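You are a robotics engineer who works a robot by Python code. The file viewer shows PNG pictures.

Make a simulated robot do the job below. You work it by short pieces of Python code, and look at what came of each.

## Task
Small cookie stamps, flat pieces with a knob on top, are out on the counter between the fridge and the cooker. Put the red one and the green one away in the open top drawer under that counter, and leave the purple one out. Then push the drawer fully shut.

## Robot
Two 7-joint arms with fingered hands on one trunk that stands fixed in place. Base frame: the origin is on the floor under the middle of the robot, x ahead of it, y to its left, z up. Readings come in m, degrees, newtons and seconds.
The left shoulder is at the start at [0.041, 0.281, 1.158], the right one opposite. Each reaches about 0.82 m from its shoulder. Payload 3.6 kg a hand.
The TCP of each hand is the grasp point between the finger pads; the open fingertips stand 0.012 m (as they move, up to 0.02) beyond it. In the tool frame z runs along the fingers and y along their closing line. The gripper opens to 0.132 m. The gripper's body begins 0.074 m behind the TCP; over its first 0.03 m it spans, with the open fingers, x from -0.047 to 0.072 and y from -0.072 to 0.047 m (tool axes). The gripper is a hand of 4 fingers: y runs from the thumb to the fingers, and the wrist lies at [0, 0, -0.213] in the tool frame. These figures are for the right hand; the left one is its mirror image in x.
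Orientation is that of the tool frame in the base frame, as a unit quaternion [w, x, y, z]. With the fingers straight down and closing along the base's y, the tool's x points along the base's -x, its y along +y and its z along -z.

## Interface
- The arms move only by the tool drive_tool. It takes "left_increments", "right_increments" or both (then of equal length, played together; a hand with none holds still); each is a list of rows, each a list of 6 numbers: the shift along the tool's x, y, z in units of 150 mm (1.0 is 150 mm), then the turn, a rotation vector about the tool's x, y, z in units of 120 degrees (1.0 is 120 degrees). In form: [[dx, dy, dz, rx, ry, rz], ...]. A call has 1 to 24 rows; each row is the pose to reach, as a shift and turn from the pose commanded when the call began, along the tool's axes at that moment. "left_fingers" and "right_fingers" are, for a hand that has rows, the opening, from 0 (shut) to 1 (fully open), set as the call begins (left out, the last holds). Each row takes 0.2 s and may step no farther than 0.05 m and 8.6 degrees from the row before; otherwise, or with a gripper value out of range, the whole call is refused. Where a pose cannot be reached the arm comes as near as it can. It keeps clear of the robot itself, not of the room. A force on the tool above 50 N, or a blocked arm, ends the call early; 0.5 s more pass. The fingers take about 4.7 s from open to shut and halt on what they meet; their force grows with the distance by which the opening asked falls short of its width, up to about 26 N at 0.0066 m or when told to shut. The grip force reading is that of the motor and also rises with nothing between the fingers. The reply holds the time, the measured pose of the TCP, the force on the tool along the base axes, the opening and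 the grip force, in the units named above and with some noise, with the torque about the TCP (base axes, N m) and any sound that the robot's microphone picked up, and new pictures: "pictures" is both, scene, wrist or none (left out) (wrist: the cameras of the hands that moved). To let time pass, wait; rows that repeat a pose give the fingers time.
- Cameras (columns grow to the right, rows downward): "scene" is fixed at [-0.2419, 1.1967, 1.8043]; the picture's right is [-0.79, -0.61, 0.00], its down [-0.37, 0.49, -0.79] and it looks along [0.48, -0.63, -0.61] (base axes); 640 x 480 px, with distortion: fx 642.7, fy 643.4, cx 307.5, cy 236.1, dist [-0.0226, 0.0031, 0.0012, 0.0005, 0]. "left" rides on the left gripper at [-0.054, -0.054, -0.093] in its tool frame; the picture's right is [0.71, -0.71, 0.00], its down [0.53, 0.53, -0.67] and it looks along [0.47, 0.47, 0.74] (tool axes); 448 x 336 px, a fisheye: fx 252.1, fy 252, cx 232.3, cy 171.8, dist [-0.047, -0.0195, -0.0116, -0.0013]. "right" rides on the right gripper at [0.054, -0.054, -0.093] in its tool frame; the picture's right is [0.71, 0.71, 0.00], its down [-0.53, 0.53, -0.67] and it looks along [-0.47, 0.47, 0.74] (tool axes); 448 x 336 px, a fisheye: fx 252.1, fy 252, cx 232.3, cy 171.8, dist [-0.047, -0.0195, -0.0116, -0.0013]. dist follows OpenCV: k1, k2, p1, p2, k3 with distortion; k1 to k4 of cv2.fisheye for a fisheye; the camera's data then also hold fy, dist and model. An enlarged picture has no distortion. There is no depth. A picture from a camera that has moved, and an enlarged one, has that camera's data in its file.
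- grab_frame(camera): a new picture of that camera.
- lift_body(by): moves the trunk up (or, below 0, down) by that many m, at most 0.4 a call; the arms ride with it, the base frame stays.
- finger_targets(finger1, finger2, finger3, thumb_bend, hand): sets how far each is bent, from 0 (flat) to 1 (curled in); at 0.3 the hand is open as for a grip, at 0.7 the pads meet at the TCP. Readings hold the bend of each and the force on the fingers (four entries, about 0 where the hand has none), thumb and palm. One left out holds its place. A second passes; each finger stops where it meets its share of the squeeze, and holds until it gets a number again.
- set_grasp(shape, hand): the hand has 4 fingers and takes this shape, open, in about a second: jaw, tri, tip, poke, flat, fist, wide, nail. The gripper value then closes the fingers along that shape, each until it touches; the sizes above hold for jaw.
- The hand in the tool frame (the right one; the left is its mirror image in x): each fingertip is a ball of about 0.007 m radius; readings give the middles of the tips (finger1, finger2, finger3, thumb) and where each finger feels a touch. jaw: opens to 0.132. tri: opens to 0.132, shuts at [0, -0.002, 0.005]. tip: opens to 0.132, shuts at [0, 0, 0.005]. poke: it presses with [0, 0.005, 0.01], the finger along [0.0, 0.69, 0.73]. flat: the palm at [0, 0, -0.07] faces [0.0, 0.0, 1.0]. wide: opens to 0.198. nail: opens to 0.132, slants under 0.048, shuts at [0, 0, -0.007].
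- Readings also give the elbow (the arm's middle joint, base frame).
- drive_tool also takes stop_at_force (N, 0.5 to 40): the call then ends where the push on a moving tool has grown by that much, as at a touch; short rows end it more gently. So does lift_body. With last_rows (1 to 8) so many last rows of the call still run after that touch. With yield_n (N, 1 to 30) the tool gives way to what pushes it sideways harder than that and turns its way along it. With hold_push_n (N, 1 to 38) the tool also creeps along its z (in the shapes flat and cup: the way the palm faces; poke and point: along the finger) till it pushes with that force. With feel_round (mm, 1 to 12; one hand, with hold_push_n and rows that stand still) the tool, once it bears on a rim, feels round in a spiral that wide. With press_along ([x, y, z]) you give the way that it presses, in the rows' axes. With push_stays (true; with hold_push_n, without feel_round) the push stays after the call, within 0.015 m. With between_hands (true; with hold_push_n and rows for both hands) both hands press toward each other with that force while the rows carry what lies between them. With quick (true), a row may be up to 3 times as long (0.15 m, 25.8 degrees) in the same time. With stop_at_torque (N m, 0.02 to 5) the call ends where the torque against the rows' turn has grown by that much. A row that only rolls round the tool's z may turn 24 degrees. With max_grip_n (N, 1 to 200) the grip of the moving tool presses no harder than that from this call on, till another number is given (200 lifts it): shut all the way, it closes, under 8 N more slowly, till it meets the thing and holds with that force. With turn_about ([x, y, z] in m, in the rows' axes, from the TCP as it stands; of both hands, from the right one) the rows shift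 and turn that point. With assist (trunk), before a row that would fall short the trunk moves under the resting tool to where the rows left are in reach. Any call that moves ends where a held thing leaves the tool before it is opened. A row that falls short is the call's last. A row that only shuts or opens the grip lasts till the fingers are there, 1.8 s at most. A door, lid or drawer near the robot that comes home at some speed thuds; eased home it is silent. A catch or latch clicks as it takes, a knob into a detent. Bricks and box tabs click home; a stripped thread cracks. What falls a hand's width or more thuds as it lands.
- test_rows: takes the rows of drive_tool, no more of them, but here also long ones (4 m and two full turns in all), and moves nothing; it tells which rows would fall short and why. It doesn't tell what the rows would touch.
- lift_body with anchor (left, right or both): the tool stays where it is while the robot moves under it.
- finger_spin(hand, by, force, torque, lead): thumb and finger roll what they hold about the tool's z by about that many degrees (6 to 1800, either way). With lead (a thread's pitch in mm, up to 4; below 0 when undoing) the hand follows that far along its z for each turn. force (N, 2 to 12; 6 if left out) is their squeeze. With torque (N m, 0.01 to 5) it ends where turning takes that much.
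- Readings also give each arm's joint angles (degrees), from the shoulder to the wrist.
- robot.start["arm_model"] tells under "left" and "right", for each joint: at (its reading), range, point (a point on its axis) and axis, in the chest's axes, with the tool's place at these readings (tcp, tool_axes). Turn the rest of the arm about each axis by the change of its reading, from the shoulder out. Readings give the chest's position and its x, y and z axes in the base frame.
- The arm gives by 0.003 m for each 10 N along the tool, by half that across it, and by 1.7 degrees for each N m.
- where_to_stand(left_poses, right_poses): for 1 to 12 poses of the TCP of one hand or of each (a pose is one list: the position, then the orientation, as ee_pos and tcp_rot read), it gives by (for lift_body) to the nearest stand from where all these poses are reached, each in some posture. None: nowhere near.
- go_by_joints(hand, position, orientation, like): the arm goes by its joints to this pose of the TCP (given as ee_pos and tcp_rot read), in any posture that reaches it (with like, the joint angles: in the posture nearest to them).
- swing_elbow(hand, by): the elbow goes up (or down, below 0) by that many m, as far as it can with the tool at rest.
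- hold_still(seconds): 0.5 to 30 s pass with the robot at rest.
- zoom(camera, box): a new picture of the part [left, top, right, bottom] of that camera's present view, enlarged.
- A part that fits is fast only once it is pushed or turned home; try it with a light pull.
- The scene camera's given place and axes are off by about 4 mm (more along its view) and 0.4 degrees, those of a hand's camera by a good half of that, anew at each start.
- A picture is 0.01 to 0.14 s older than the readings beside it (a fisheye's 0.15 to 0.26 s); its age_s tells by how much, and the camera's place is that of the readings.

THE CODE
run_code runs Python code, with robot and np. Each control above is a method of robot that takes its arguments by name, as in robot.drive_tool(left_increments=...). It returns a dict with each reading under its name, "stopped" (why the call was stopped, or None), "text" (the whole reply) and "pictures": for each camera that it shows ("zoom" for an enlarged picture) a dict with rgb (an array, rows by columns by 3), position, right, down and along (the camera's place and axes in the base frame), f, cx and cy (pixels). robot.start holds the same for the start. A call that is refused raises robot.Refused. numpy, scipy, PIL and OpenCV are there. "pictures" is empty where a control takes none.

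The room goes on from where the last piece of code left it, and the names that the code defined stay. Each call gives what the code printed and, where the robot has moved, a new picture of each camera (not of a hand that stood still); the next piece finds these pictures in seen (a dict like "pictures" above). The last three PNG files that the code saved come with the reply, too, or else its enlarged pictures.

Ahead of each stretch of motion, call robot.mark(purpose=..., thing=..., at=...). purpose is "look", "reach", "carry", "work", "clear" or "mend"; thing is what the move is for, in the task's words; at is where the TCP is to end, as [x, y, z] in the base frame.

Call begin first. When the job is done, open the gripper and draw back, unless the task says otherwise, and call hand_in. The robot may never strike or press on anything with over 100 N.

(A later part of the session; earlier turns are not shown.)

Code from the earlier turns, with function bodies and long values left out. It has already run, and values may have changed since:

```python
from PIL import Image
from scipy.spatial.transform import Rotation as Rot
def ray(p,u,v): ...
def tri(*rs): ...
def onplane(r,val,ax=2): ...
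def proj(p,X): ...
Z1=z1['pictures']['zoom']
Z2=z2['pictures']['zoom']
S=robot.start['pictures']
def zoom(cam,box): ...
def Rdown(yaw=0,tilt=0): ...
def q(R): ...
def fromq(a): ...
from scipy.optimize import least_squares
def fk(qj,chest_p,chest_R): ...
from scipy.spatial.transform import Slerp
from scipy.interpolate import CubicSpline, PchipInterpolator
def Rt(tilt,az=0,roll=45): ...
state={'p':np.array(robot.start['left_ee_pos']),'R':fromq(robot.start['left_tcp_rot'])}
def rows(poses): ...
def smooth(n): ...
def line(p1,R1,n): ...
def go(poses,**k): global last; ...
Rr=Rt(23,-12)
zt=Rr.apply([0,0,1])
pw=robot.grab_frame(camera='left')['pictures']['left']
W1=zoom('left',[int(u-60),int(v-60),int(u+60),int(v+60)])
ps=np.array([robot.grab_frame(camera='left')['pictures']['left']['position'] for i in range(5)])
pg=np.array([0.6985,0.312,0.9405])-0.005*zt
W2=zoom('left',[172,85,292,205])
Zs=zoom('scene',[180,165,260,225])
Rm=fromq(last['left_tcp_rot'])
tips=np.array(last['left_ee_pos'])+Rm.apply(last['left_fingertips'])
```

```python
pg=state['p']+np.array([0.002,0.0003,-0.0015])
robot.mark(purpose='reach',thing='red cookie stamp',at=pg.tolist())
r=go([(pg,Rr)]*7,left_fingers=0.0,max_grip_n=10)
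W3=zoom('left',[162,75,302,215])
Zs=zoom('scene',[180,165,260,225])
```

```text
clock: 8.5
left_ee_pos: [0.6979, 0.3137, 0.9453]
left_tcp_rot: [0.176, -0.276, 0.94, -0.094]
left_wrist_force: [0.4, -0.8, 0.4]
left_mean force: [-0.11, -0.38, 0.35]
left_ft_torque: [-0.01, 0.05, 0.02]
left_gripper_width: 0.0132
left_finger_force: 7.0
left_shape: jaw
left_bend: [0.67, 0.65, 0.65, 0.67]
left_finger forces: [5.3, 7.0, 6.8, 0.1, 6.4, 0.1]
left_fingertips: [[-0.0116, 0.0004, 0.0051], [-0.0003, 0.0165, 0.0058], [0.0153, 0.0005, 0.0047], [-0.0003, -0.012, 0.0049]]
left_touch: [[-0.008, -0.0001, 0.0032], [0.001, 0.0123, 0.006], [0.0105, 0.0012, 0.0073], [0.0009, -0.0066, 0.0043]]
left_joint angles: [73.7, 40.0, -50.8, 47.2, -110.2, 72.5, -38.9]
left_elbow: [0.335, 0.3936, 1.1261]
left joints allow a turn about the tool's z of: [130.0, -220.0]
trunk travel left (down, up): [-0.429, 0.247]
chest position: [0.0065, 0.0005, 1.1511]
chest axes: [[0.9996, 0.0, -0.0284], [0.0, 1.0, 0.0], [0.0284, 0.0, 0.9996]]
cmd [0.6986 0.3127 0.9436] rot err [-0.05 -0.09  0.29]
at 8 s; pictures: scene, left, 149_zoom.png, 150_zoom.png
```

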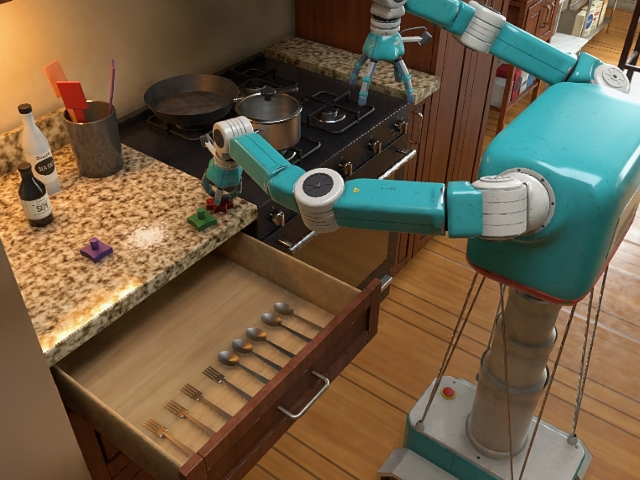

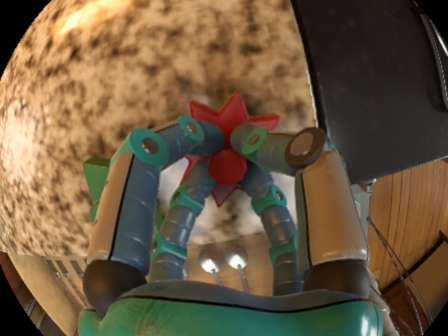

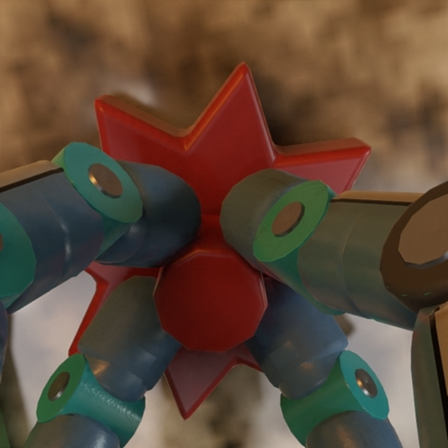

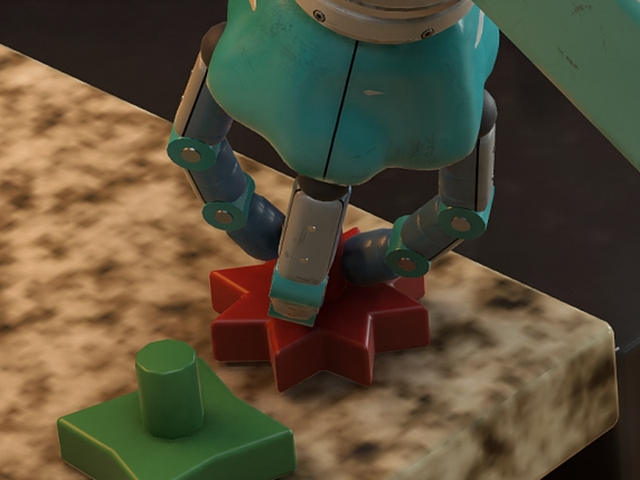

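```python
def curve(pts,R1,n):
    P=np.vstack([state['p']]+[np.array(p,float) for p in pts])
    d=np.r_[0,np.cumsum(np.linalg.norm(np.diff(P,axis=0),axis=1))];d/=d[-1]
    cs=PchipInterpolator(d,P);sl=Slerp([0,1],Rot.concatenate([state['R'],R1]))
    return [(cs(s),sl(s)) for s in smooth(n)]
path=curve([[0.689,0.315,0.970],[0.63,0.335,0.985],[0.57,0.385,0.955],[0.557,0.40,0.88],[0.557,0.40,0.795]],Rr,18)
print(robot.test_rows(left_increments=rows(path))['text'])
robot.mark(purpose='carry',thing='red cookie stamp',at=[0.557,0.40,0.76])
r=go(path)
W4=zoom('left',[162,75,302,215])
u,v=proj(S['scene'],state['p'])[0]
Zs=zoom('scene',[int(u-50),int(v-45),int(u+50),int(v+30)])
pr=robot.grab_frame(camera='right')['pictures']['right'];u,v=proj(pr,state['p'])[0]
Zr=zoom('right',[int(u-40),int(v-30),int(u+40),int(v+50)])
```

```text
every row is in reach
left fingertips at the last pose, as now bent (base frame): [[0.569, 0.406, 0.795], [0.552, 0.413, 0.787], [0.548, 0.391, 0.787], [0.565, 0.391, 0.794]]
clock: 11.7
left_ee_pos: [0.5547, 0.3965, 0.9003]
left_tcp_rot: [0.195, -0.272, 0.937, -0.101]
left_wrist_force: [-0.8, -0.4, 0.8]
left_ft_torque: [-0.05, 0.02, -0.01]
left_gripper_width: 0.0124
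left_finger_force: 10.0
left_shape: jaw
left_bend: [0.72, 0.67, 0.6, 0.68]
left_finger forces: [5.9, 9.6, 12.4, 0.1, 7.6, 0.0]
left_fingertips: [[-0.0045, 0.0002, 0.0], [0.0002, 0.0128, 0.0043], [0.0217, -0.0005, 0.0079], [0.0003, -0.0078, 0.0036]]
left_touch: [[-0.0023, -0.0022, 0.001], [0.003, 0.0103, 0.0051], [0.0173, 0.0007, 0.0082], [0.0012, -0.004, 0.002]]
left_joint angles: [46.4, 68.9, -44.0, 94.7, -110.2, 66.4, -23.9]
left_elbow: [0.2035, 0.5385, 1.0977]
left joints allow a turn about the tool's z of: [150.0, -230.0]
trunk travel left (down, up): [-0.429, 0.247]
chest position: [0.0046, -0.0015, 1.1507]
chest axes: [[0.9997, 0.0, -0.0264], [0.0, 1.0, 0.0006], [0.0264, -0.0006, 0.9997]]
stops so far: 1, the hardest at 54 N
stopped in row 14 (left hand): the force on the tool passed its limit at 54 N (the readings are from after the stop); the commanded pose is now the measured one
cmd [0.557 0.4   0.795] rot err [ 1.42 -1.93  0.7 ]
at 12 s; hardest force stop 54 N; pictures: scene, left, 154_zoom.png, 155_zoom.png, 157_zoom.png
```

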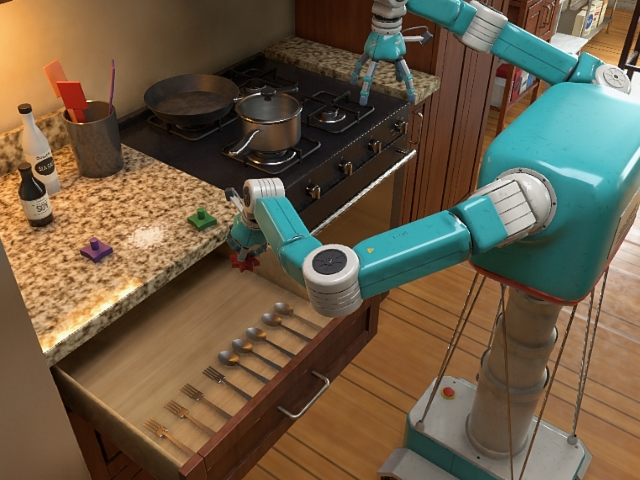

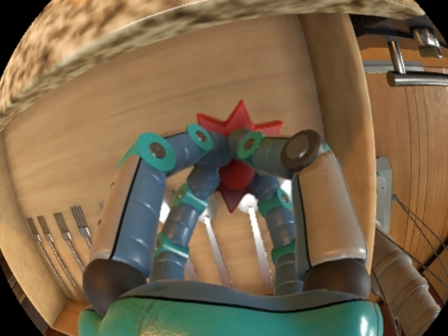

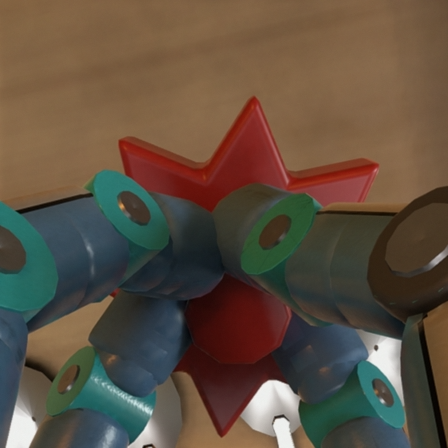

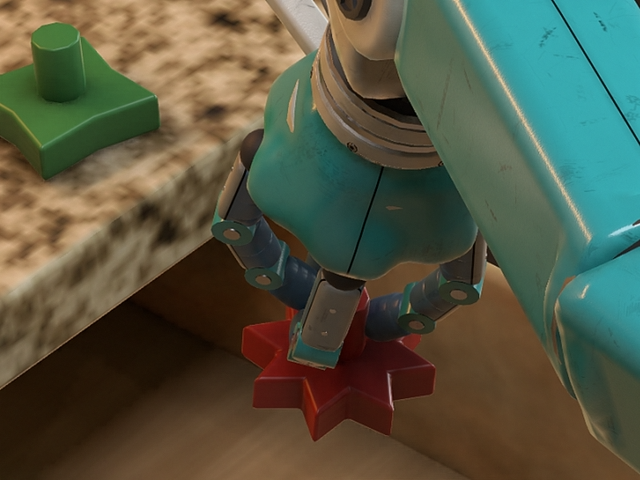

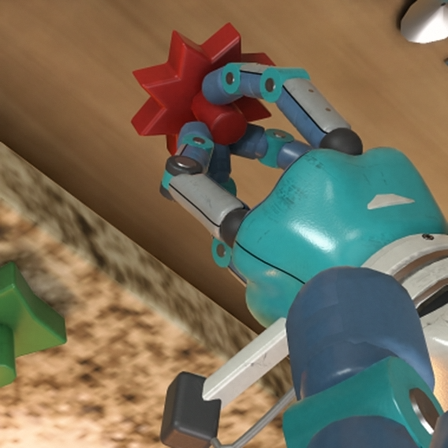

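```python
for i,(p,R) in enumerate(path): print(i+1,p.round(3))
print(last['text'])
pl=robot.grab_frame(camera='left')['pictures']['left']
print(pl['position'])
Image.fromarray(pl['rgb']).resize((1120,840),Image.LANCZOS).save('l.png')
Za=zoom('scene',[170,160,350,295]);Image.fromarray(Za['rgb']).resize((1024,768),Image.LANCZOS).save('s.png')
Zb=zoom('right',[200,130,360,290]);Image.fromarray(Zb['rgb']).resize((896,896),Image.LANCZOS).save('r.png')
```

```text
1 [0.698 0.313 0.947]
2 [0.696 0.313 0.957]
3 [0.69  0.315 0.968]
4 [0.679 0.318 0.975]
5 [0.658 0.324 0.982]
6 [0.634 0.333 0.985]
7 [0.612 0.347 0.982]
8 [0.589 0.366 0.972]
9 [0.572 0.383 0.959]
10 [0.565 0.391 0.939]
11 [0.559 0.397 0.911]
12 [0.557 0.4   0.883]
13 [0.557 0.4   0.859]
14 [0.557 0.4   0.838]
15 [0.557 0.4   0.82 ]
16 [0.557 0.4   0.807]
17 [0.557 0.4   0.798]
18 [0.557 0.4   0.795]
clock: 11.7
left_ee_pos: [0.5547, 0.3965, 0.9003]
left_tcp_rot: [0.195, -0.272, 0.937, -0.101]
left_wrist_force: [-0.8, -0.4, 0.8]
left_ft_torque: [-0.05, 0.02, -0.01]
left_gripper_width: 0.0124
left_finger_force: 10.0
left_shape: jaw
left_bend: [0.72, 0.67, 0.6, 0.68]
left_finger forces: [5.9, 9.6, 12.4, 0.1, 7.6, 0.0]
left_fingertips: [[-0.0045, 0.0002, 0.0], [0.0002, 0.0128, 0.0043], [0.0217, -0.0005, 0.0079], [0.0003, -0.0078, 0.0036]]
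left_touch: [[-0.0023, -0.0022, 0.001], [0.003, 0.0103, 0.0051], [0.0173, 0.0007, 0.0082], [0.0012, -0.004, 0.002]]
left_joint angles: [46.4, 68.9, -44.0, 94.7, -110.2, 66.4, -23.9]
left_elbow: [0.2035, 0.5385, 1.0977]
right_ee_pos: [0.4104, 0.0782, 1.2125]
right_tcp_rot: [0.0, 0.0, 1.0, 0.0]
right_wrist_force: [-0.8, 0.0, -0.1]
right_ft_torque: [0.02, 0.01, 0.0]
right_gripper_width: 0.1321
right_finger_force: 0.1
right_shape: jaw
right_bend: [0.3, 0.3, 0.3, 0.3]
right_finger forces: [0.0, 0.0, 0.0, 0.0, 0.1, 0.1]
right_fingertips: [[0.072, -0.0002, 0.005], [-0.0005, 0.0721, 0.0046], [-0.0718, 0.0004, 0.0055], [0.0001, -0.073, 0.0053]]
right_joint angles: [117.0, 8.6, -51.6, 52.0, 97.9, -115.3, -16.1]
right_elbow: [0.3107, -0.1624, 1.2979]
left joints allow a turn about the tool's z of: [150.0, -230.0]
trunk travel left (down, up): [-0.429, 0.247]
chest position: [0.0046, -0.0015, 1.1507]
chest axes: [[0.9997, 0.0, -0.0264], [0.0, 1.0, 0.0006], [0.0264, -0.0006, 0.9997]]
stops so far: 1, the hardest at 54 N
stopped in row 14 (left hand): the force on the tool passed its limit at 54 N (the readings are from after the stop); the commanded pose is now the measured one
[0.5812 0.3905 1.016 ]
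at 12 s; pictures: l.png, s.png, r.png
```

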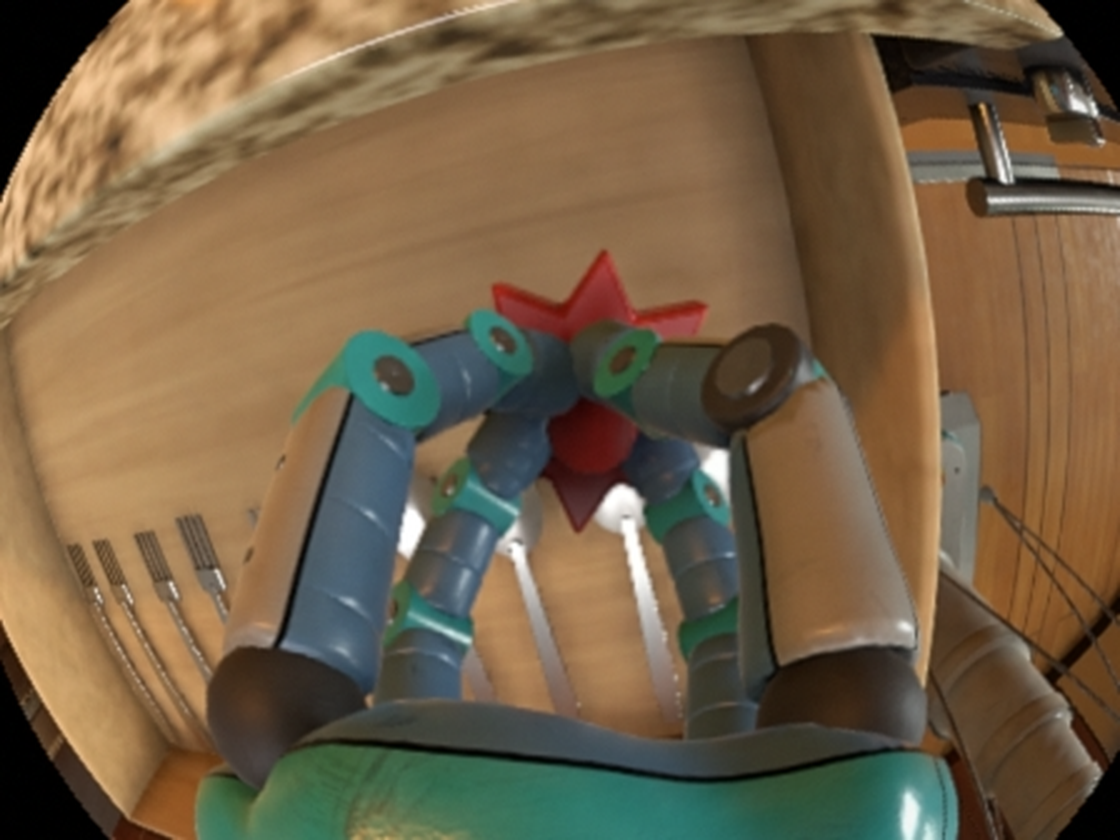

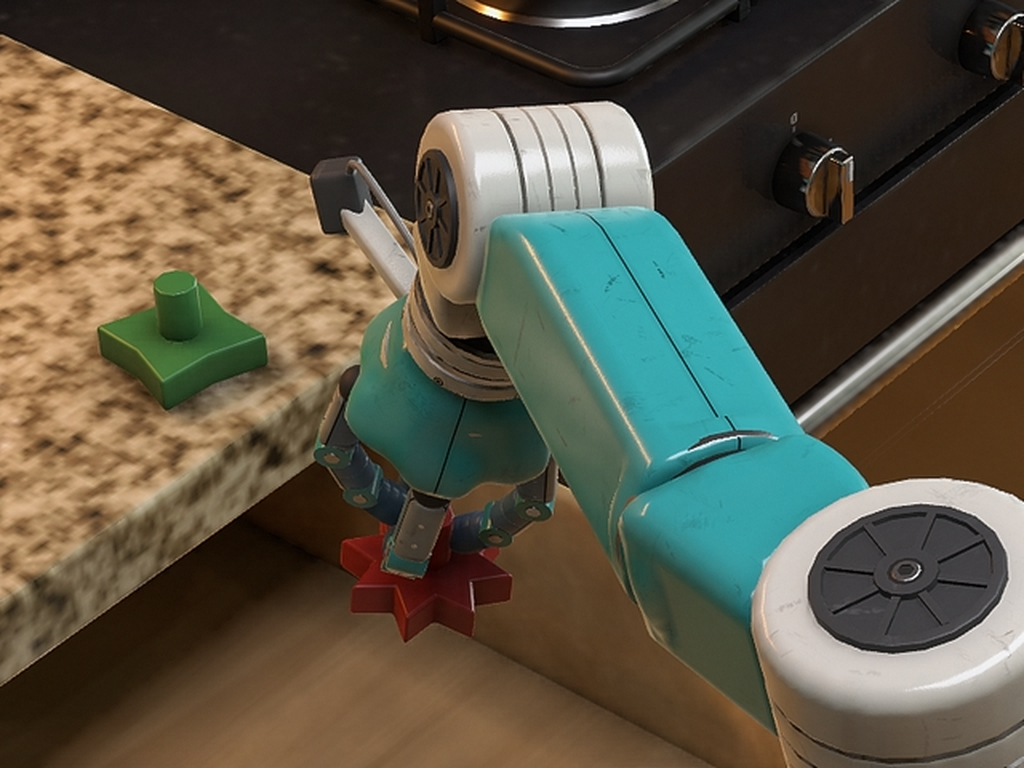

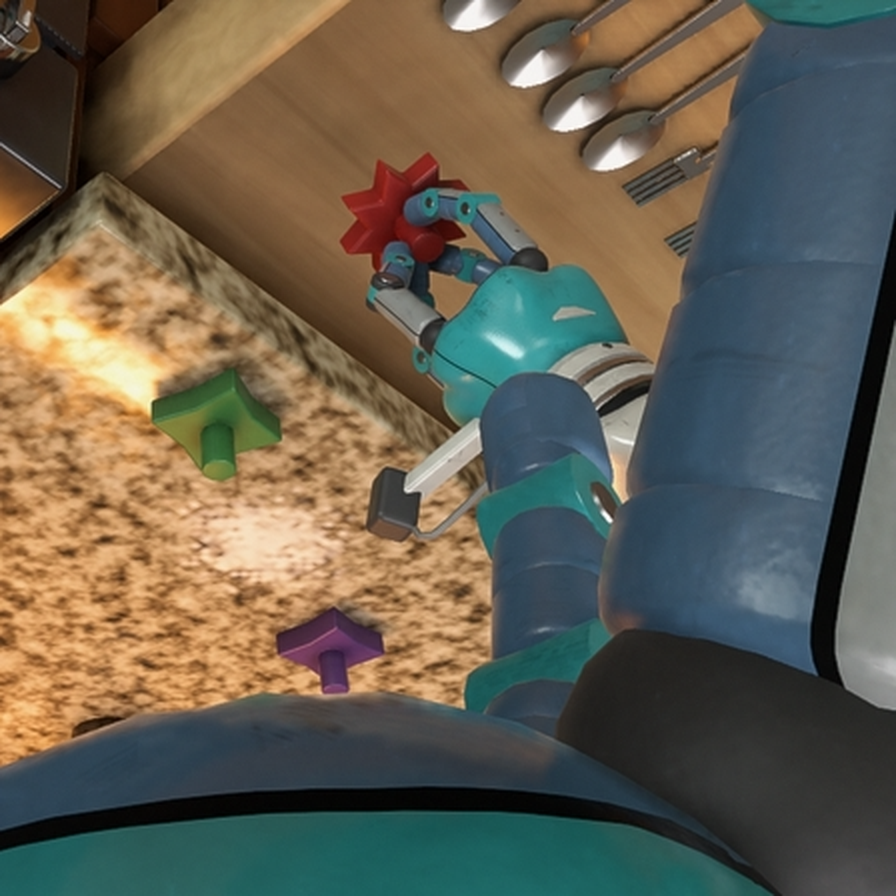

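```python
def tipm(a,z=0,R=0.0345): return [R*np.cos(np.radians(a)),R*np.sin(np.radians(a)),z]
def fit(obs,x0):
    def res(x):
        R=Rot.from_rotvec(x[3:6]);out=[]
        for cam,uv,m in obs:
            o,d=ray(cam,*uv);X=x[:3]+R.apply(m)
            if cam['position'][2]>1.7: X=X+x[6:9]
            out+=list(np.cross(X-o,d))
        return np.r_[out,0.5*x[6:9]]
    s=least_squares(res,np.r_[x0,0,0,0,0,0,0])
    print('pos',s.x[:3].round(4),'rot',np.degrees(s.x[3:6]).round(1),'scene off',s.x[6:].round(4),'rms',np.sqrt(np.mean(s.fun**2)).round(5))
    return s.x[:3],Rot.from_rotvec(s.x[3:6])
obs=[(Zs,(318,412),tipm(112.5)),(Zs,(392,407),tipm(157.5)),(Zs,(435,368),tipm(202.5)),(Zs,(420,337),tipm(247.5)),(Zs,(255,380),tipm(67.5)),(Zs,(243,329),tipm(22.5)),
(Zs,(315,440),tipm(112.5,-0.015)),(Zs,(390,435),tipm(157.5,-0.015)),
(W4,(254,97),tipm(-22.5)),(W4,(120,143),tipm(22.5)),(W4,(378,165),tipm(-67.5)),(W4,(223,436),tipm(157.5)),(W4,(238,315),[0,0,0.025]),(Zr,(228,128),[0,0,0.025])]
sp,sR=fit(obs,[0.555,0.397,0.875])
print(proj(Zr,sp+sR.apply([tipm(22.5+45*k) for k in range(8)])).round())
Rm=fromq(last['left_tcp_rot']);tips=np.array(last['left_ee_pos'])+Rm.apply(last['left_fingertips'])
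print('tips in stamp frame',sR.inv().apply(tips-sp).round(4))
for uv in [(500,5),(300,75),(120,178)]: print('edge',onplane(ray(pl,uv[0]/2.5,uv[1]/2.5),0.908))
for uv in [(870,40),(935,300)]: print('side',onplane(ray(pl,uv[0]/2.5,uv[1]/2.5),0.84))
for uv in [(748,40),(805,300),(70,545),(185,517)]: print('floor',onplane(ray(pl,uv[0]/2.5,uv[1]/2.5),0.722))
```

```text
pos [0.5455 0.3972 0.8679] rot [ 7.4 -4.2  5.4] scene off [ 0.0049 -0.0018  0.0054] rms 0.00134
[[188. 162.]
 [244. 159.]
 [287. 125.]
 [290.  78.]
 [250.  45.]
 [190.  48.]
 [148.  85.]
 [148. 132.]]
tips in stamp frame [[ 0.0153  0.0049  0.0322]
 [ 0.0076  0.012   0.0228]
 [-0.0038 -0.0107  0.0205]
 [ 0.0158 -0.005   0.0311]]
edge [0.6303 0.3956 0.908 ]
edge [0.6297 0.4354 0.908 ]
edge [0.6292 0.4866 0.908 ]
side [0.6355 0.2877 0.84  ]
side [0.5485 0.2847 0.84  ]
floor [0.6728 0.2898 0.722 ]
floor [0.5376 0.2912 0.722 ]
floor [0.4889 0.8197 0.722 ]
floor [0.493  0.6652 0.722 ]
at 12 s; pictures: none, as the robot has not moved
```

```python
obs2=obs+[(Zr,(146,90),tipm(292.5)),(Zr,(141,135),tipm(337.5)),(Zr,(186,45),tipm(247.5)),(Zr,(241,36),tipm(202.5)),(Zr,(133,72),tipm(292.5,-0.015)),(Zr,(175,31),tipm(247.5,-0.015)),(Zr,(228,23),tipm(202.5,-0.015))]
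sp,sR=fit(obs2,[0.555,0.397,0.875])
print('tips in stamp frame',sR.inv().apply(tips-sp).round(4))
u,v=proj(pr,sp)[0]
Zr2=zoom('right',[int(u-30),int(v-25),int(u+30),int(v+35)])
W5=zoom('left',[162,75,302,215])
print(W4['position'],W5['position'],Zr['position'],Zr2['position'])
```

```text
pos [0.5467 0.3959 0.8668] rot [ 5.4 -8.4  7. ] scene off [ 0.0053 -0.0019  0.0057] rms 0.00149
tips in stamp frame [[ 0.0169  0.0047  0.0323]
 [ 0.0087  0.0124  0.0237]
 [-0.0036 -0.0098  0.0215]
 [ 0.0169 -0.0051  0.0308]]
[0.5812 0.3905 1.016 ] [0.5812 0.3905 1.016 ] [0.3557 0.0234 1.3048] [0.3557 0.0234 1.3048]
at 12 s; pictures: 162_zoom.png, 163_zoom.png
```

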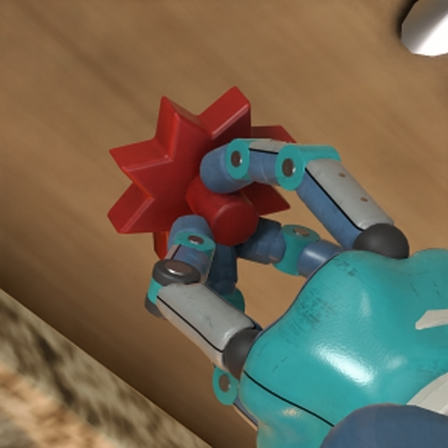

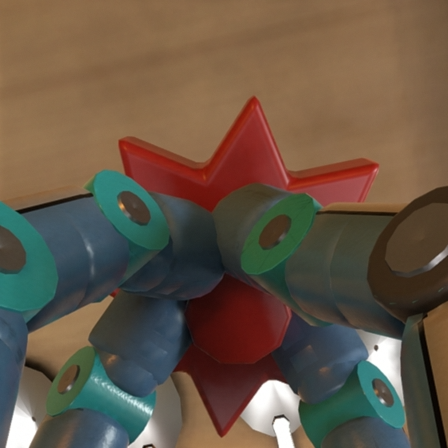

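```python
cs=[tri(ray(Za,a/1.6,b/1.6),ray(Zb,c/2,d/2)) for (a,b),(c,d) in [((335,195),(393,505)),((313,178),(398,540)),((322,161),(368,528))]]
print(cs)
Rp=Rot.from_rotvec([-4,4,0],degrees=True)*state['R']
print(Rp.apply([0,0,1]))
pp=np.array([0.557,0.40,0.752])
print([ (pp+Rp.apply(state['R'].inv().apply(c[0]-state['p']))).round(3) for c in cs])
print(robot.test_rows(left_increments=rows(line(pp,Rp,12)))['text'])
```

```text
[(array([0.5868, 0.3882, 1.0259]), [0.006, 0.006]), (array([0.5912, 0.3955, 1.0365]), [0.005, 0.005]), (array([0.5976, 0.3832, 1.0343]), [0.0059, 0.0059])]
[ 0.35649957 -0.14697831 -0.92266214]
[array([0.598, 0.4  , 0.875]), array([0.603, 0.408, 0.885]), array([0.609, 0.396, 0.883])]
every row is in reach
left fingertips at the last pose, as now bent (base frame): [[0.562, 0.402, 0.75], [0.552, 0.41, 0.742], [0.543, 0.386, 0.738], [0.563, 0.393, 0.749]]
at 12 s; pictures: scene
```

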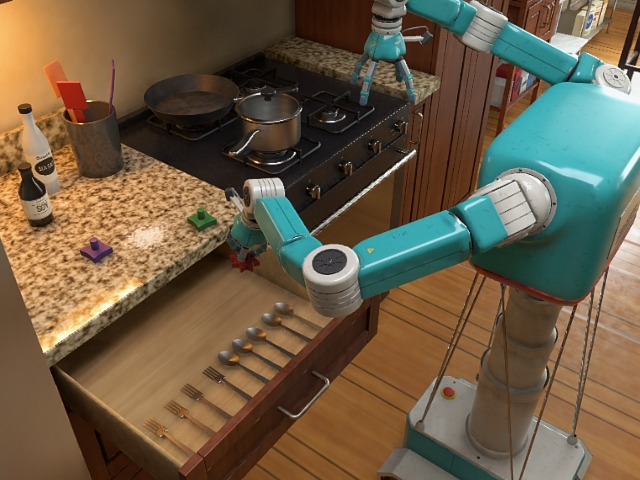

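```python
def lin(p1,R1,n):
    p0,R0=state['p'],state['R'];sl=Slerp([0,1],Rot.concatenate([R0,R1]))
    return [(p0+(np.array(p1)-p0)*s,sl(s)) for s in np.arange(1,n+1)/n]
robot.mark(purpose='carry',thing='red cookie stamp',at=[0.557,0.40,0.765])
r=go(lin(pp,Rp,20),stop_at_force=3.5)
def looks():
    global W,Zs,Zr,pr
    W=zoom('left',[162,75,302,215])
    u,v=proj(S['scene'],state['p'])[0]
    Zs=zoom('scene',[int(u-50),int(v-45),int(u+50),int(v+30)])
    pr=robot.grab_frame(camera='right')['pictures']['right'];u,v=proj(pr,state['p'])[0]
    Zr=zoom('right',[int(u-35),int(v-30),int(u+35),int(v+40)])
looks()
```

```text
clock: 12.4
left_ee_pos: [0.5545, 0.3957, 0.899]
left_tcp_rot: [0.19, -0.273, 0.938, -0.101]
left_wrist_force: [-3.7, -1.3, 0.0]
left_ft_torque: [-0.04, 0.07, 0.03]
left_gripper_width: 0.0125
left_finger_force: 8.7
left_shape: jaw
left_bend: [0.72, 0.68, 0.6, 0.68]
left_finger forces: [0.0, 8.1, 12.7, 0.0, 6.7, 0.0]
left_fingertips: [[-0.0053, 0.0004, 0.0008], [-0.0007, 0.0121, 0.0041], [0.0217, -0.0005, 0.0079], [0.0003, -0.0078, 0.0036]]
left_touch: [-, [0.0033, 0.0097, 0.0043], [0.0195, 0.0005, 0.0079], [0.0008, -0.0042, 0.0028]]
left_joint angles: [46.5, 68.9, -44.0, 94.8, -109.9, 66.8, -24.0]
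left_elbow: [0.205, 0.542, 1.0986]
left joints allow a turn about the tool's z of: [150.0, -230.0]
trunk travel left (down, up): [-0.428, 0.247]
chest position: [0.0072, -0.0002, 1.1506]
chest axes: [[0.9996, 0.0, -0.0281], [0.0, 1.0, 0.0001], [0.0281, -0.0001, 0.9996]]
stops so far: 1, the hardest at 54 N
stopped in row 1 (left hand): the force on the tool changed by as much as was asked; the commanded pose now lies on the row's line, as far along as the tool got
cmd [0.557 0.4   0.752] rot err [-1.1  -4.66  1.87]
at 12 s; pictures: scene, 167_zoom.png, 168_zoom.png, 170_zoom.png
```

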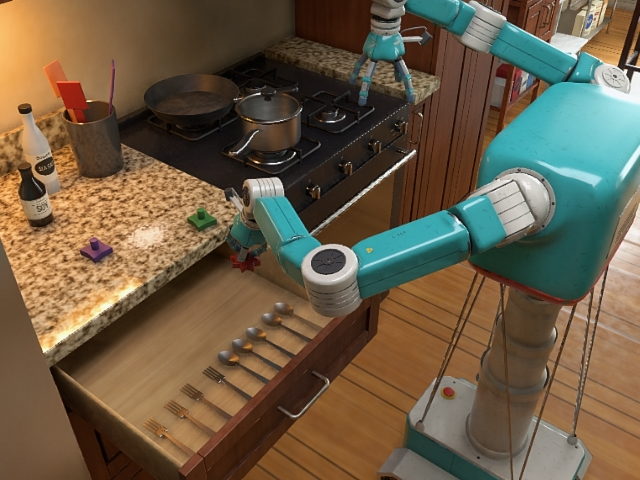

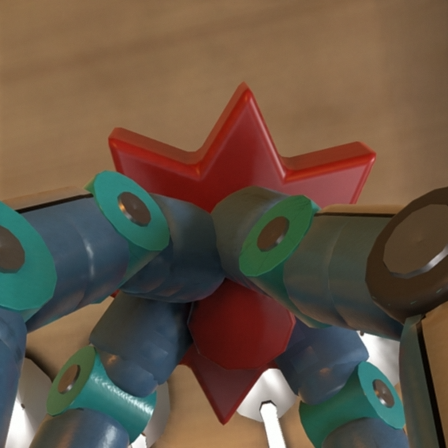

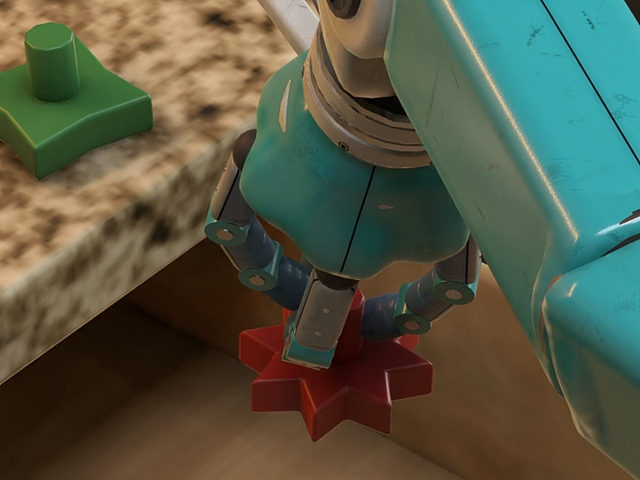

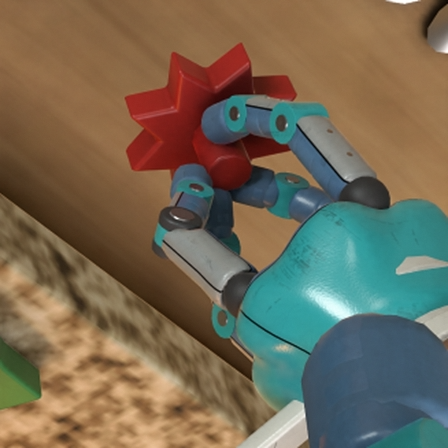

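```python
obs=[(Zs,(316,414),tipm(112.5)),(Zs,(393,404),tipm(157.5)),(Zs,(433,364),tipm(202.5)),(Zs,(418,334),tipm(247.5)),(Zs,(252,384),tipm(67.5)),(Zs,(240,333),tipm(22.5)),
(Zs,(314,441),tipm(112.5,-0.015)),(Zs,(390,432),tipm(157.5,-0.015)),
(W,(245,88),tipm(-22.5)),(W,(109,140),tipm(22.5)),(W,(376,155),tipm(-67.5)),(W,(225,425),tipm(157.5)),(W,(242,322),[0,0,0.025]),(Zr,(233,174),[0,0,0.025]),
(Zr,(130,120),tipm(292.5)),(Zr,(132,169),tipm(337.5)),(Zr,(182,72),tipm(247.5)),(Zr,(250,62),tipm(202.5)),(Zr,(125,98),tipm(292.5,-0.015)),(Zr,(173,51),tipm(247.5,-0.015)),(Zr,(242,42),tipm(202.5,-0.015)),(Zr,(297,96),tipm(157.5)),(Zr,(287,75),tipm(157.5,-0.015))]
sp,sR=fit(obs,[0.555,0.397,0.875])
print((sp+sR.apply([tipm(22.5+45*k,-0.015) for k in range(8)])).round(3))
```

```text
pos [0.5479 0.3939 0.8734] rot [ 3.6 -6.2  7.7] scene off [0.0018 0.0005 0.0007] rms 0.00097
[[0.579 0.412 0.863]
 [0.558 0.428 0.862]
 [0.532 0.425 0.859]
 [0.516 0.404 0.856]
 [0.52  0.378 0.854]
 [0.541 0.362 0.855]
 [0.567 0.365 0.858]
 [0.583 0.386 0.861]]
at 12 s; pictures: none, as the robot has not moved
```

```python
robot.mark(purpose='carry',thing='red cookie stamp',at=[0.557,0.40,0.765])
r=go(line([0.557,0.40,0.777],Rp,10),max_grip_n=6)
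looks()
```

```text
clock: 14.7
left_ee_pos: [0.5618, 0.3994, 0.7926]
left_tcp_rot: [0.177, -0.278, 0.935, -0.129]
left_wrist_force: [-2.3, -1.3, 22.4]
left_ft_torque: [0.15, -0.93, -0.01]
left_gripper_width: 0.0129
left_finger_force: 6.2
left_shape: jaw
left_bend: [0.72, 0.67, 0.6, 0.68]
left_finger forces: [0.1, 8.3, 9.1, 0.0, 0.0, 0.1]
left_fingertips: [[-0.0053, 0.0004, 0.0008], [0.0, 0.0131, 0.0043], [0.0217, -0.0005, 0.0079], [0.0003, -0.0078, 0.0036]]
left_touch: [-, [0.0032, 0.0102, 0.0047], [0.0188, 0.001, 0.0087], -]
left_joint angles: [40.4, 60.1, -47.1, 81.3, -111.3, 54.7, -31.9]
left_elbow: [0.2105, 0.5192, 1.0433]
left joints allow a turn about the tool's z of: [140.0, -240.0]
trunk travel left (down, up): [-0.428, 0.247]
chest position: [0.0041, -0.0023, 1.15]
chest axes: [[0.9997, 0.0, -0.0261], [0.0, 1.0, 0.0013], [0.0261, -0.0013, 0.9997]]
stops so far: 1, the hardest at 54 N
cmd [0.557 0.4   0.777] rot err [ 1.45 -2.49  0.56]
at 15 s; pictures: scene, left, 173_zoom.png, 174_zoom.png, 176_zoom.png
```

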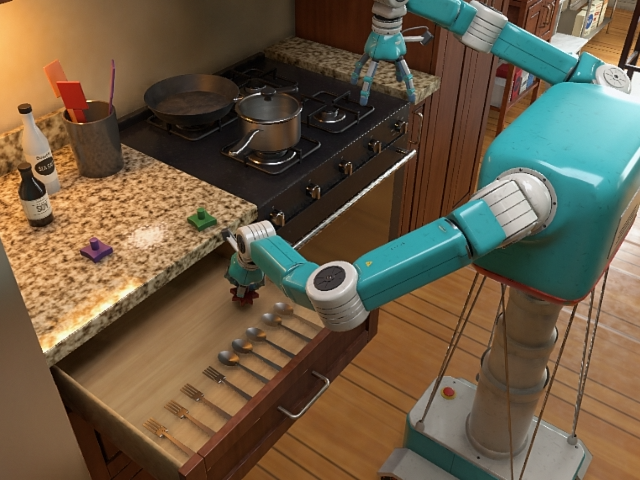

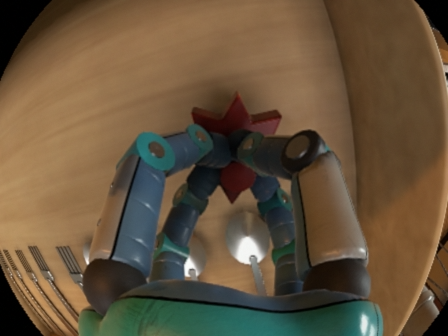

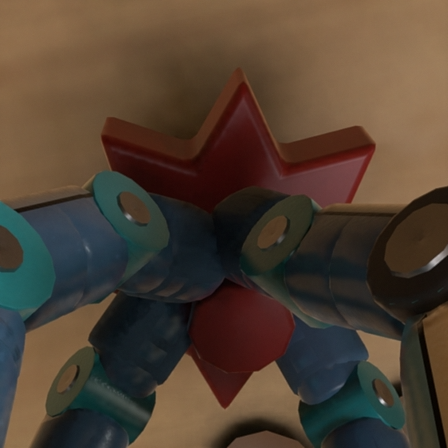

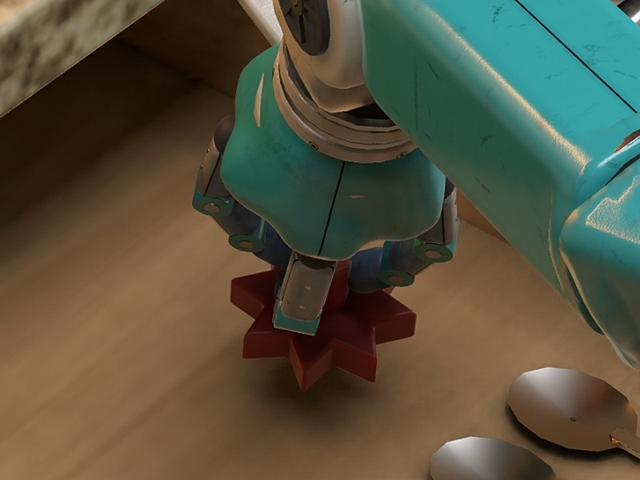

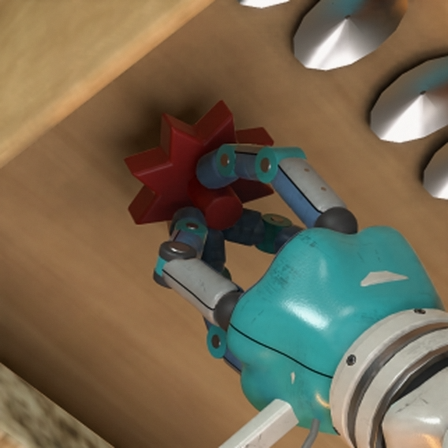

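```python
cam=np.array(W['position']);print(cam)
u,v=proj(S['scene'],cam)[0]
Za=zoom('scene',[int(u-45),int(v-35),int(u+45),int(v+33)])
u,v=proj(pr,cam)[0]
Zb=zoom('right',[int(u-35),int(v-35),int(u+35),int(v+35)])
Zc=zoom('scene',[200,210,400,360])
print(proj(Za,cam),proj(Zb,cam))
obs=[(Zs,(304,366),tipm(112.5)),(Zs,(377,356),tipm(157.5)),(Zs,(416,314),tipm(202.5)),(Zs,(243,334),tipm(67.5)),(Zs,(231,280),tipm(22.5)),
(Zs,(304,392),tipm(112.5,-0.015)),(Zs,(374,382),tipm(157.5,-0.015)),
(W,(242,82),tipm(-22.5)),(W,(101,137),tipm(22.5)),(W,(376,146),tipm(-67.5)),(W,(225,408),tipm(157.5)),(W,(242,325),[0,0,0.025]),(Zr,(226,213),[0,0,0.025]),
(Zr,(132,176),tipm(292.5)),(Zr,(137,224),tipm(337.5)),(Zr,(173,130),tipm(247.5)),(Zr,(234,115),tipm(202.5)),(Zr,(123,159),tipm(292.5,-0.015)),(Zr,(163,113),tipm(247.5,-0.015)),(Zr,(223,99),tipm(202.5,-0.015))]
sp,sR=fit(obs,[0.555,0.397,0.77])
print((sp+sR.apply([tipm(22.5+45*k,-0.015) for k in range(8)])).round(3))
```

```text
[0.5909 0.3999 0.9108]
[[323.22088471 249.79215617]] [[214.78581013 221.94032728]]
pos [0.5579 0.396  0.7672] rot [ -2.4 -11.1   9. ] scene off [ 0.0028 -0.0005  0.0026] rms 0.00088
[[0.59  0.414 0.758]
 [0.569 0.429 0.753]
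 [0.543 0.425 0.748]
 [0.528 0.404 0.746]
 [0.532 0.378 0.747]
 [0.553 0.362 0.752]
 [0.578 0.366 0.757]
 [0.594 0.388 0.759]]
at 15 s; pictures: 178_zoom.png, 179_zoom.png, 180_zoom.png
```

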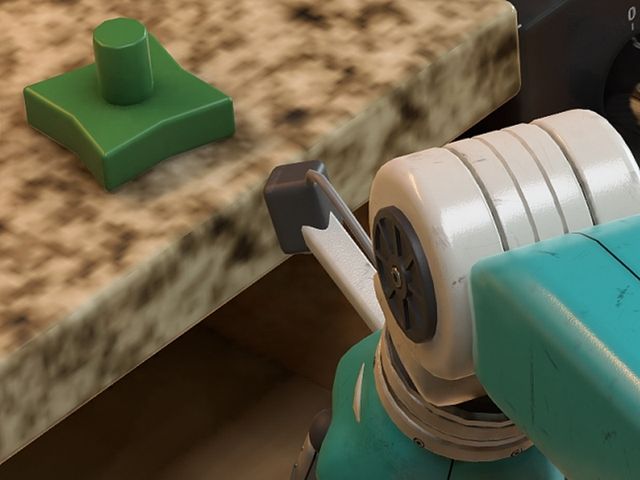

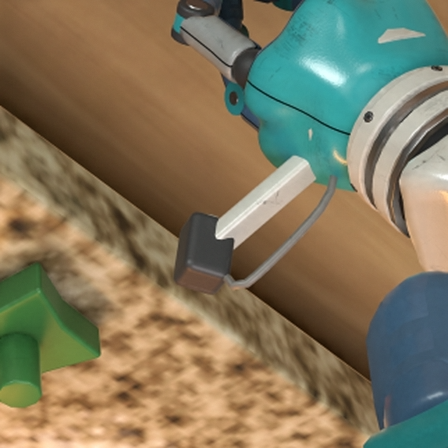

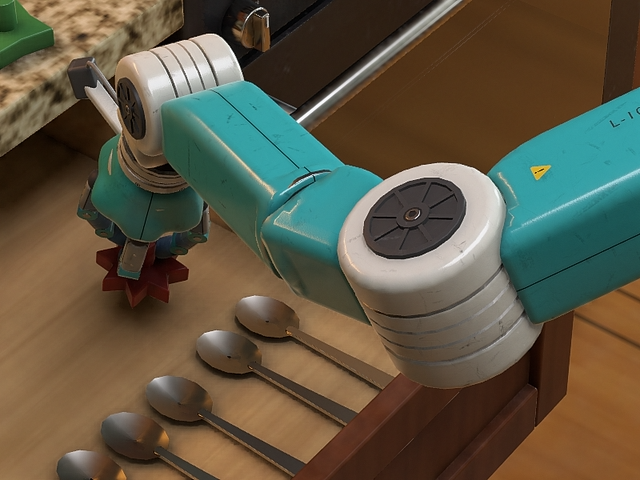

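```python
print(tri(ray(Za,288,175),ray(Zb,200,280)),tri(ray(Za,283,252),ray(Zb,217,216)))
r=go(line([0.557,0.40,0.764],Rp,4))
looks()
```

```text
(array([0.6025, 0.3999, 0.9344]), [0.0012, 0.0012]) (array([0.5973, 0.4064, 0.9061]), [0.0055, 0.0055])
clock: 16.0
left_ee_pos: [0.5663, 0.3984, 0.7922]
left_tcp_rot: [0.192, -0.276, 0.932, -0.136]
left_wrist_force: [-1.4, -1.9, 39.0]
left_ft_torque: [0.13, -1.28, -0.04]
left_gripper_width: 0.0129
left_finger_force: 5.8
left_shape: jaw
left_bend: [0.72, 0.67, 0.6, 0.68]
left_finger forces: [0.0, 8.3, 9.0, 0.0, 0.1, 0.0]
left_fingertips: [[-0.0053, 0.0004, 0.0008], [0.0, 0.0131, 0.0043], [0.0217, -0.0005, 0.0079], [0.0003, -0.0078, 0.0036]]
left_touch: [-, [0.0026, 0.0093, 0.0051], [0.0182, 0.0006, 0.0078], -]
left_joint angles: [39.9, 59.7, -47.0, 80.9, -112.2, 52.6, -32.1]
left_elbow: [0.2086, 0.5195, 1.0444]
left joints allow a turn about the tool's z of: [140.0, -240.0]
trunk travel left (down, up): [-0.428, 0.247]
chest position: [0.003, -0.0015, 1.1517]
chest axes: [[0.9997, 0.0, -0.0246], [0.0, 1.0, 0.002], [0.0246, -0.002, 0.9997]]
stops so far: 1, the hardest at 54 N
cmd [0.557 0.4   0.764] rot err [ 2.76 -3.9   0.77]
at 16 s; pictures: scene, left, 182_zoom.png, 183_zoom.png, 185_zoom.png
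```

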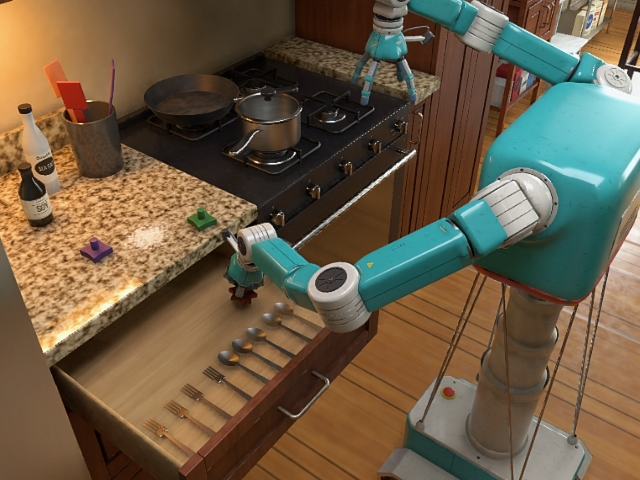

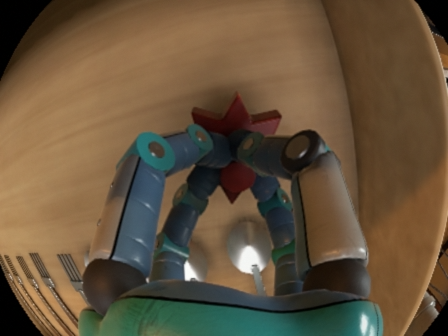

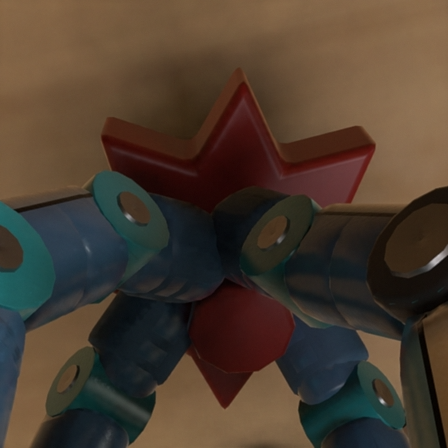

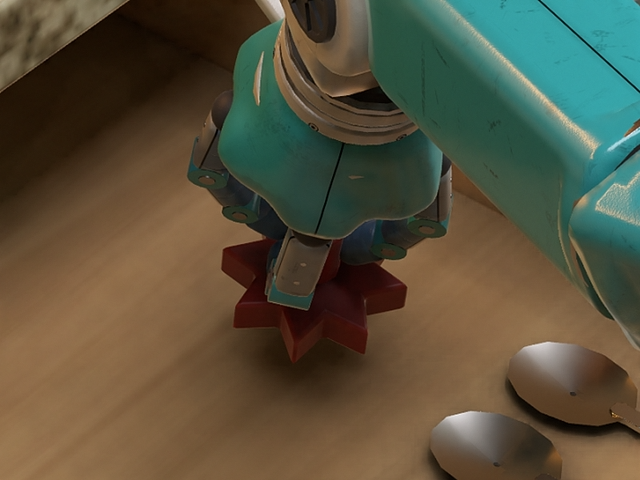

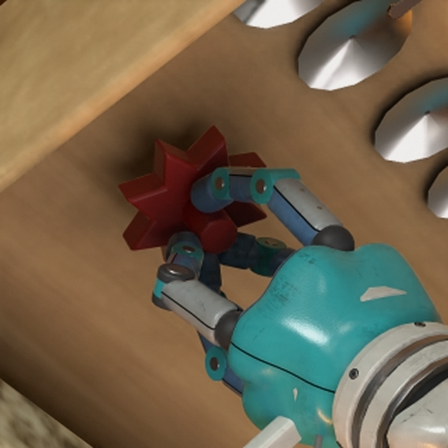

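```python
print('camera now',W['position'],'before',cam)
F=np.array(last['left_wrist_force']);T=np.array(last['left_ft_torque']);p=np.array(last['left_ee_pos'])
r0=np.cross(F,T)/(F@F)
for z in (0.722,0.908): print('force line',(p+r0+F*(z-p[2]-r0[2])/F[2]).round(3))
Rprev=fromq([0.177,-0.278,0.935,-0.129]);pprev=np.array([0.5618,0.3994,0.7926])
rel_p=Rprev.inv().apply(sp-pprev);rel_R=Rprev.inv()*sR
print('tool z in stamp',rel_R.inv().apply([0,0,1]),'cam',rel_R.inv().apply([-0.06,-0.06,-0.105]))
camT=np.array([-0.06,-0.06,-0.105])
Rq=Rot.from_euler('y',-11,degrees=True)*Rot.from_euler('z',90,degrees=True)*rel_R.inv()
print('tool z',Rq.apply([0,0,1]),'cam',Rq.apply(camT),'stamp',Rq.apply(rel_p),'angle',np.degrees((state['R'].inv()*Rq).magnitude()))
print((Rq.apply(rel_p)+(Rq*rel_R).apply([tipm(22.5+45*k,-0.015) for k in range(8)])).round(3))
sl=Slerp([0,1],Rot.concatenate([Rp,Rq]))
cs=PchipInterpolator([0,3,8,14,19],[state['p'],[0.553,0.40,0.803],[0.528,0.398,0.815],[0.532,0.395,0.805],[0.545,0.39,0.788]])
ss=np.r_[0,0,0,smooth(16)]
path=[(cs(i+1),sl(ss[i])) for i in range(19)]
for p_,R_ in path: print(p_.round(3),(p_+R_.apply(camT)).round(3),(p_+R_.apply([0,0,-0.11])).round(3))
print(robot.test_rows(left_increments=rows(path+[([0.548,0.39,0.755],Rq)]))['text'])
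```

```text
camera now [0.5914 0.399  0.9108] before [0.5909 0.3999 0.9108]
force line [0.602 0.405 0.722]
force line [0.595 0.396 0.908]
tool z in stamp [ 0.19809335 -0.15035779 -0.96858224] cam [ 0.05668686 -0.01227688  0.1219052 ]
tool z [ 0.33240949  0.19809335 -0.92209704] cam [-0.01120929  0.05668686  0.122008  ] stamp [ 0.0058568  -0.00911278 -0.02353662] angle 80.73843143329594
[[-0.004  0.023 -0.041]
 [-0.023  0.004 -0.044]
 [-0.023 -0.022 -0.044]
 [-0.004 -0.041 -0.041]
 [ 0.022 -0.041 -0.036]
 [ 0.04  -0.022 -0.032]
 [ 0.04   0.004 -0.032]
 [ 0.022  0.023 -0.036]]
[0.556 0.4   0.781] [0.596 0.401 0.91 ] [0.517 0.416 0.882]
[0.555 0.4   0.795] [0.595 0.401 0.924] [0.516 0.416 0.896]
[0.553 0.4   0.803] [0.593 0.401 0.932] [0.514 0.416 0.904]
[0.549 0.4   0.807] [0.589 0.402 0.936] [0.51  0.416 0.908]
[0.543 0.4   0.81 ] [0.582 0.404 0.939] [0.503 0.414 0.912]
[0.536 0.399 0.813] [0.575 0.407 0.942] [0.495 0.412 0.914]
[0.53  0.398 0.814] [0.568 0.412 0.943] [0.488 0.409 0.915]
[0.528 0.398 0.815] [0.564 0.418 0.944] [0.484 0.406 0.916]
[0.528 0.398 0.815] [0.561 0.423 0.943] [0.484 0.402 0.915]
[0.529 0.397 0.813] [0.558 0.429 0.941] [0.484 0.398 0.914]
[0.529 0.397 0.812] [0.554 0.435 0.939] [0.484 0.393 0.912]
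[0.53  0.396 0.81 ] [0.549 0.44  0.936] [0.486 0.389 0.91 ]
[0.531 0.396 0.807] [0.544 0.444 0.933] [0.488 0.385 0.908]
[0.532 0.395 0.805] [0.539 0.446 0.93 ] [0.49  0.381 0.906]
[0.533 0.394 0.802] [0.535 0.448 0.926] [0.493 0.378 0.903]
[0.536 0.393 0.799] [0.532 0.449 0.923] [0.497 0.374 0.9  ]
[0.538 0.392 0.796] [0.531 0.448 0.918] [0.501 0.372 0.897]
[0.542 0.391 0.792] [0.531 0.448 0.914] [0.505 0.37  0.893]
[0.545 0.39  0.788] [0.534 0.447 0.91 ] [0.508 0.368 0.889]
every row is in reach
left fingertips at the last pose, as now bent (base frame): [[0.548, 0.397, 0.754], [0.541, 0.387, 0.746], [0.563, 0.373, 0.746], [0.558, 0.395, 0.754]]
at 16 s; pictures: scene
```

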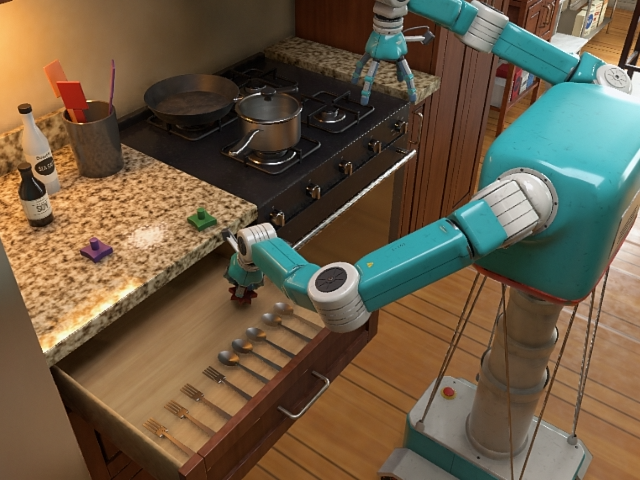

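```python
Rq=Rot.from_euler('y',-5,degrees=True)*Rot.from_euler('z',90,degrees=True)*rel_R.inv()
sl=Slerp([0,1],Rot.concatenate([Rp,Rq]))
cs=PchipInterpolator([0,3,8,14,19],[state['p'],[0.553,0.40,0.803],[0.532,0.398,0.813],[0.534,0.397,0.803],[0.546,0.395,0.782]])
path=[(cs(i+1),sl(ss[i])) for i in range(19)]
t=robot.test_rows(left_increments=rows(path+[([0.548,0.395,0.755],Rq)]))['text'];print(t)
if t.startswith('every'):
    robot.mark(purpose='mend',thing='red cookie stamp',at=[0.546,0.395,0.782])
    r=go(path)
    looks()
```

```text
every row is in reach
left fingertips at the last pose, as now bent (base frame): [[0.548, 0.402, 0.754], [0.54, 0.392, 0.747], [0.562, 0.378, 0.745], [0.558, 0.4, 0.753]]
clock: 20.1
left_ee_pos: [0.5492, 0.3962, 0.7834]
left_tcp_rot: [-0.151, 0.834, -0.529, 0.048]
left_wrist_force: [-0.7, 0.0, -1.1]
left_ft_torque: [-0.02, 0.02, -0.01]
left_gripper_width: 0.0129
left_finger_force: 5.4
left_shape: jaw
left_bend: [0.72, 0.67, 0.6, 0.68]
left_finger forces: [0.1, 8.2, 9.1, 0.0, 0.0, 0.0]
left_fingertips: [[-0.0053, 0.0004, 0.0008], [0.0, 0.0131, 0.0043], [0.0217, -0.0005, 0.0079], [0.0003, -0.0078, 0.0036]]
left_touch: [-, [0.0031, 0.0098, 0.0051], [0.0181, 0.0008, 0.0086], -]
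left_joint angles: [42.2, 49.0, -43.0, 81.5, -134.9, 81.5, 57.8]
left_elbow: [0.2377, 0.4784, 1.0118]
left joints allow a turn about the tool's z of: [240.0, -130.0]
trunk travel left (down, up): [-0.428, 0.247]
chest position: [0.0076, 0.0, 1.151]
chest axes: [[0.9996, 0.0, -0.0287], [0.0, 1.0, 0.0], [0.0287, 0.0, 0.9996]]
stops so far: 1, the hardest at 54 N
cmd [0.546 0.395 0.782] rot err [ 0.37 -0.02 -0.16]
at 20 s; pictures: scene, right, left, 191_zoom.png, 192_zoom.png, 194_zoom.png
```

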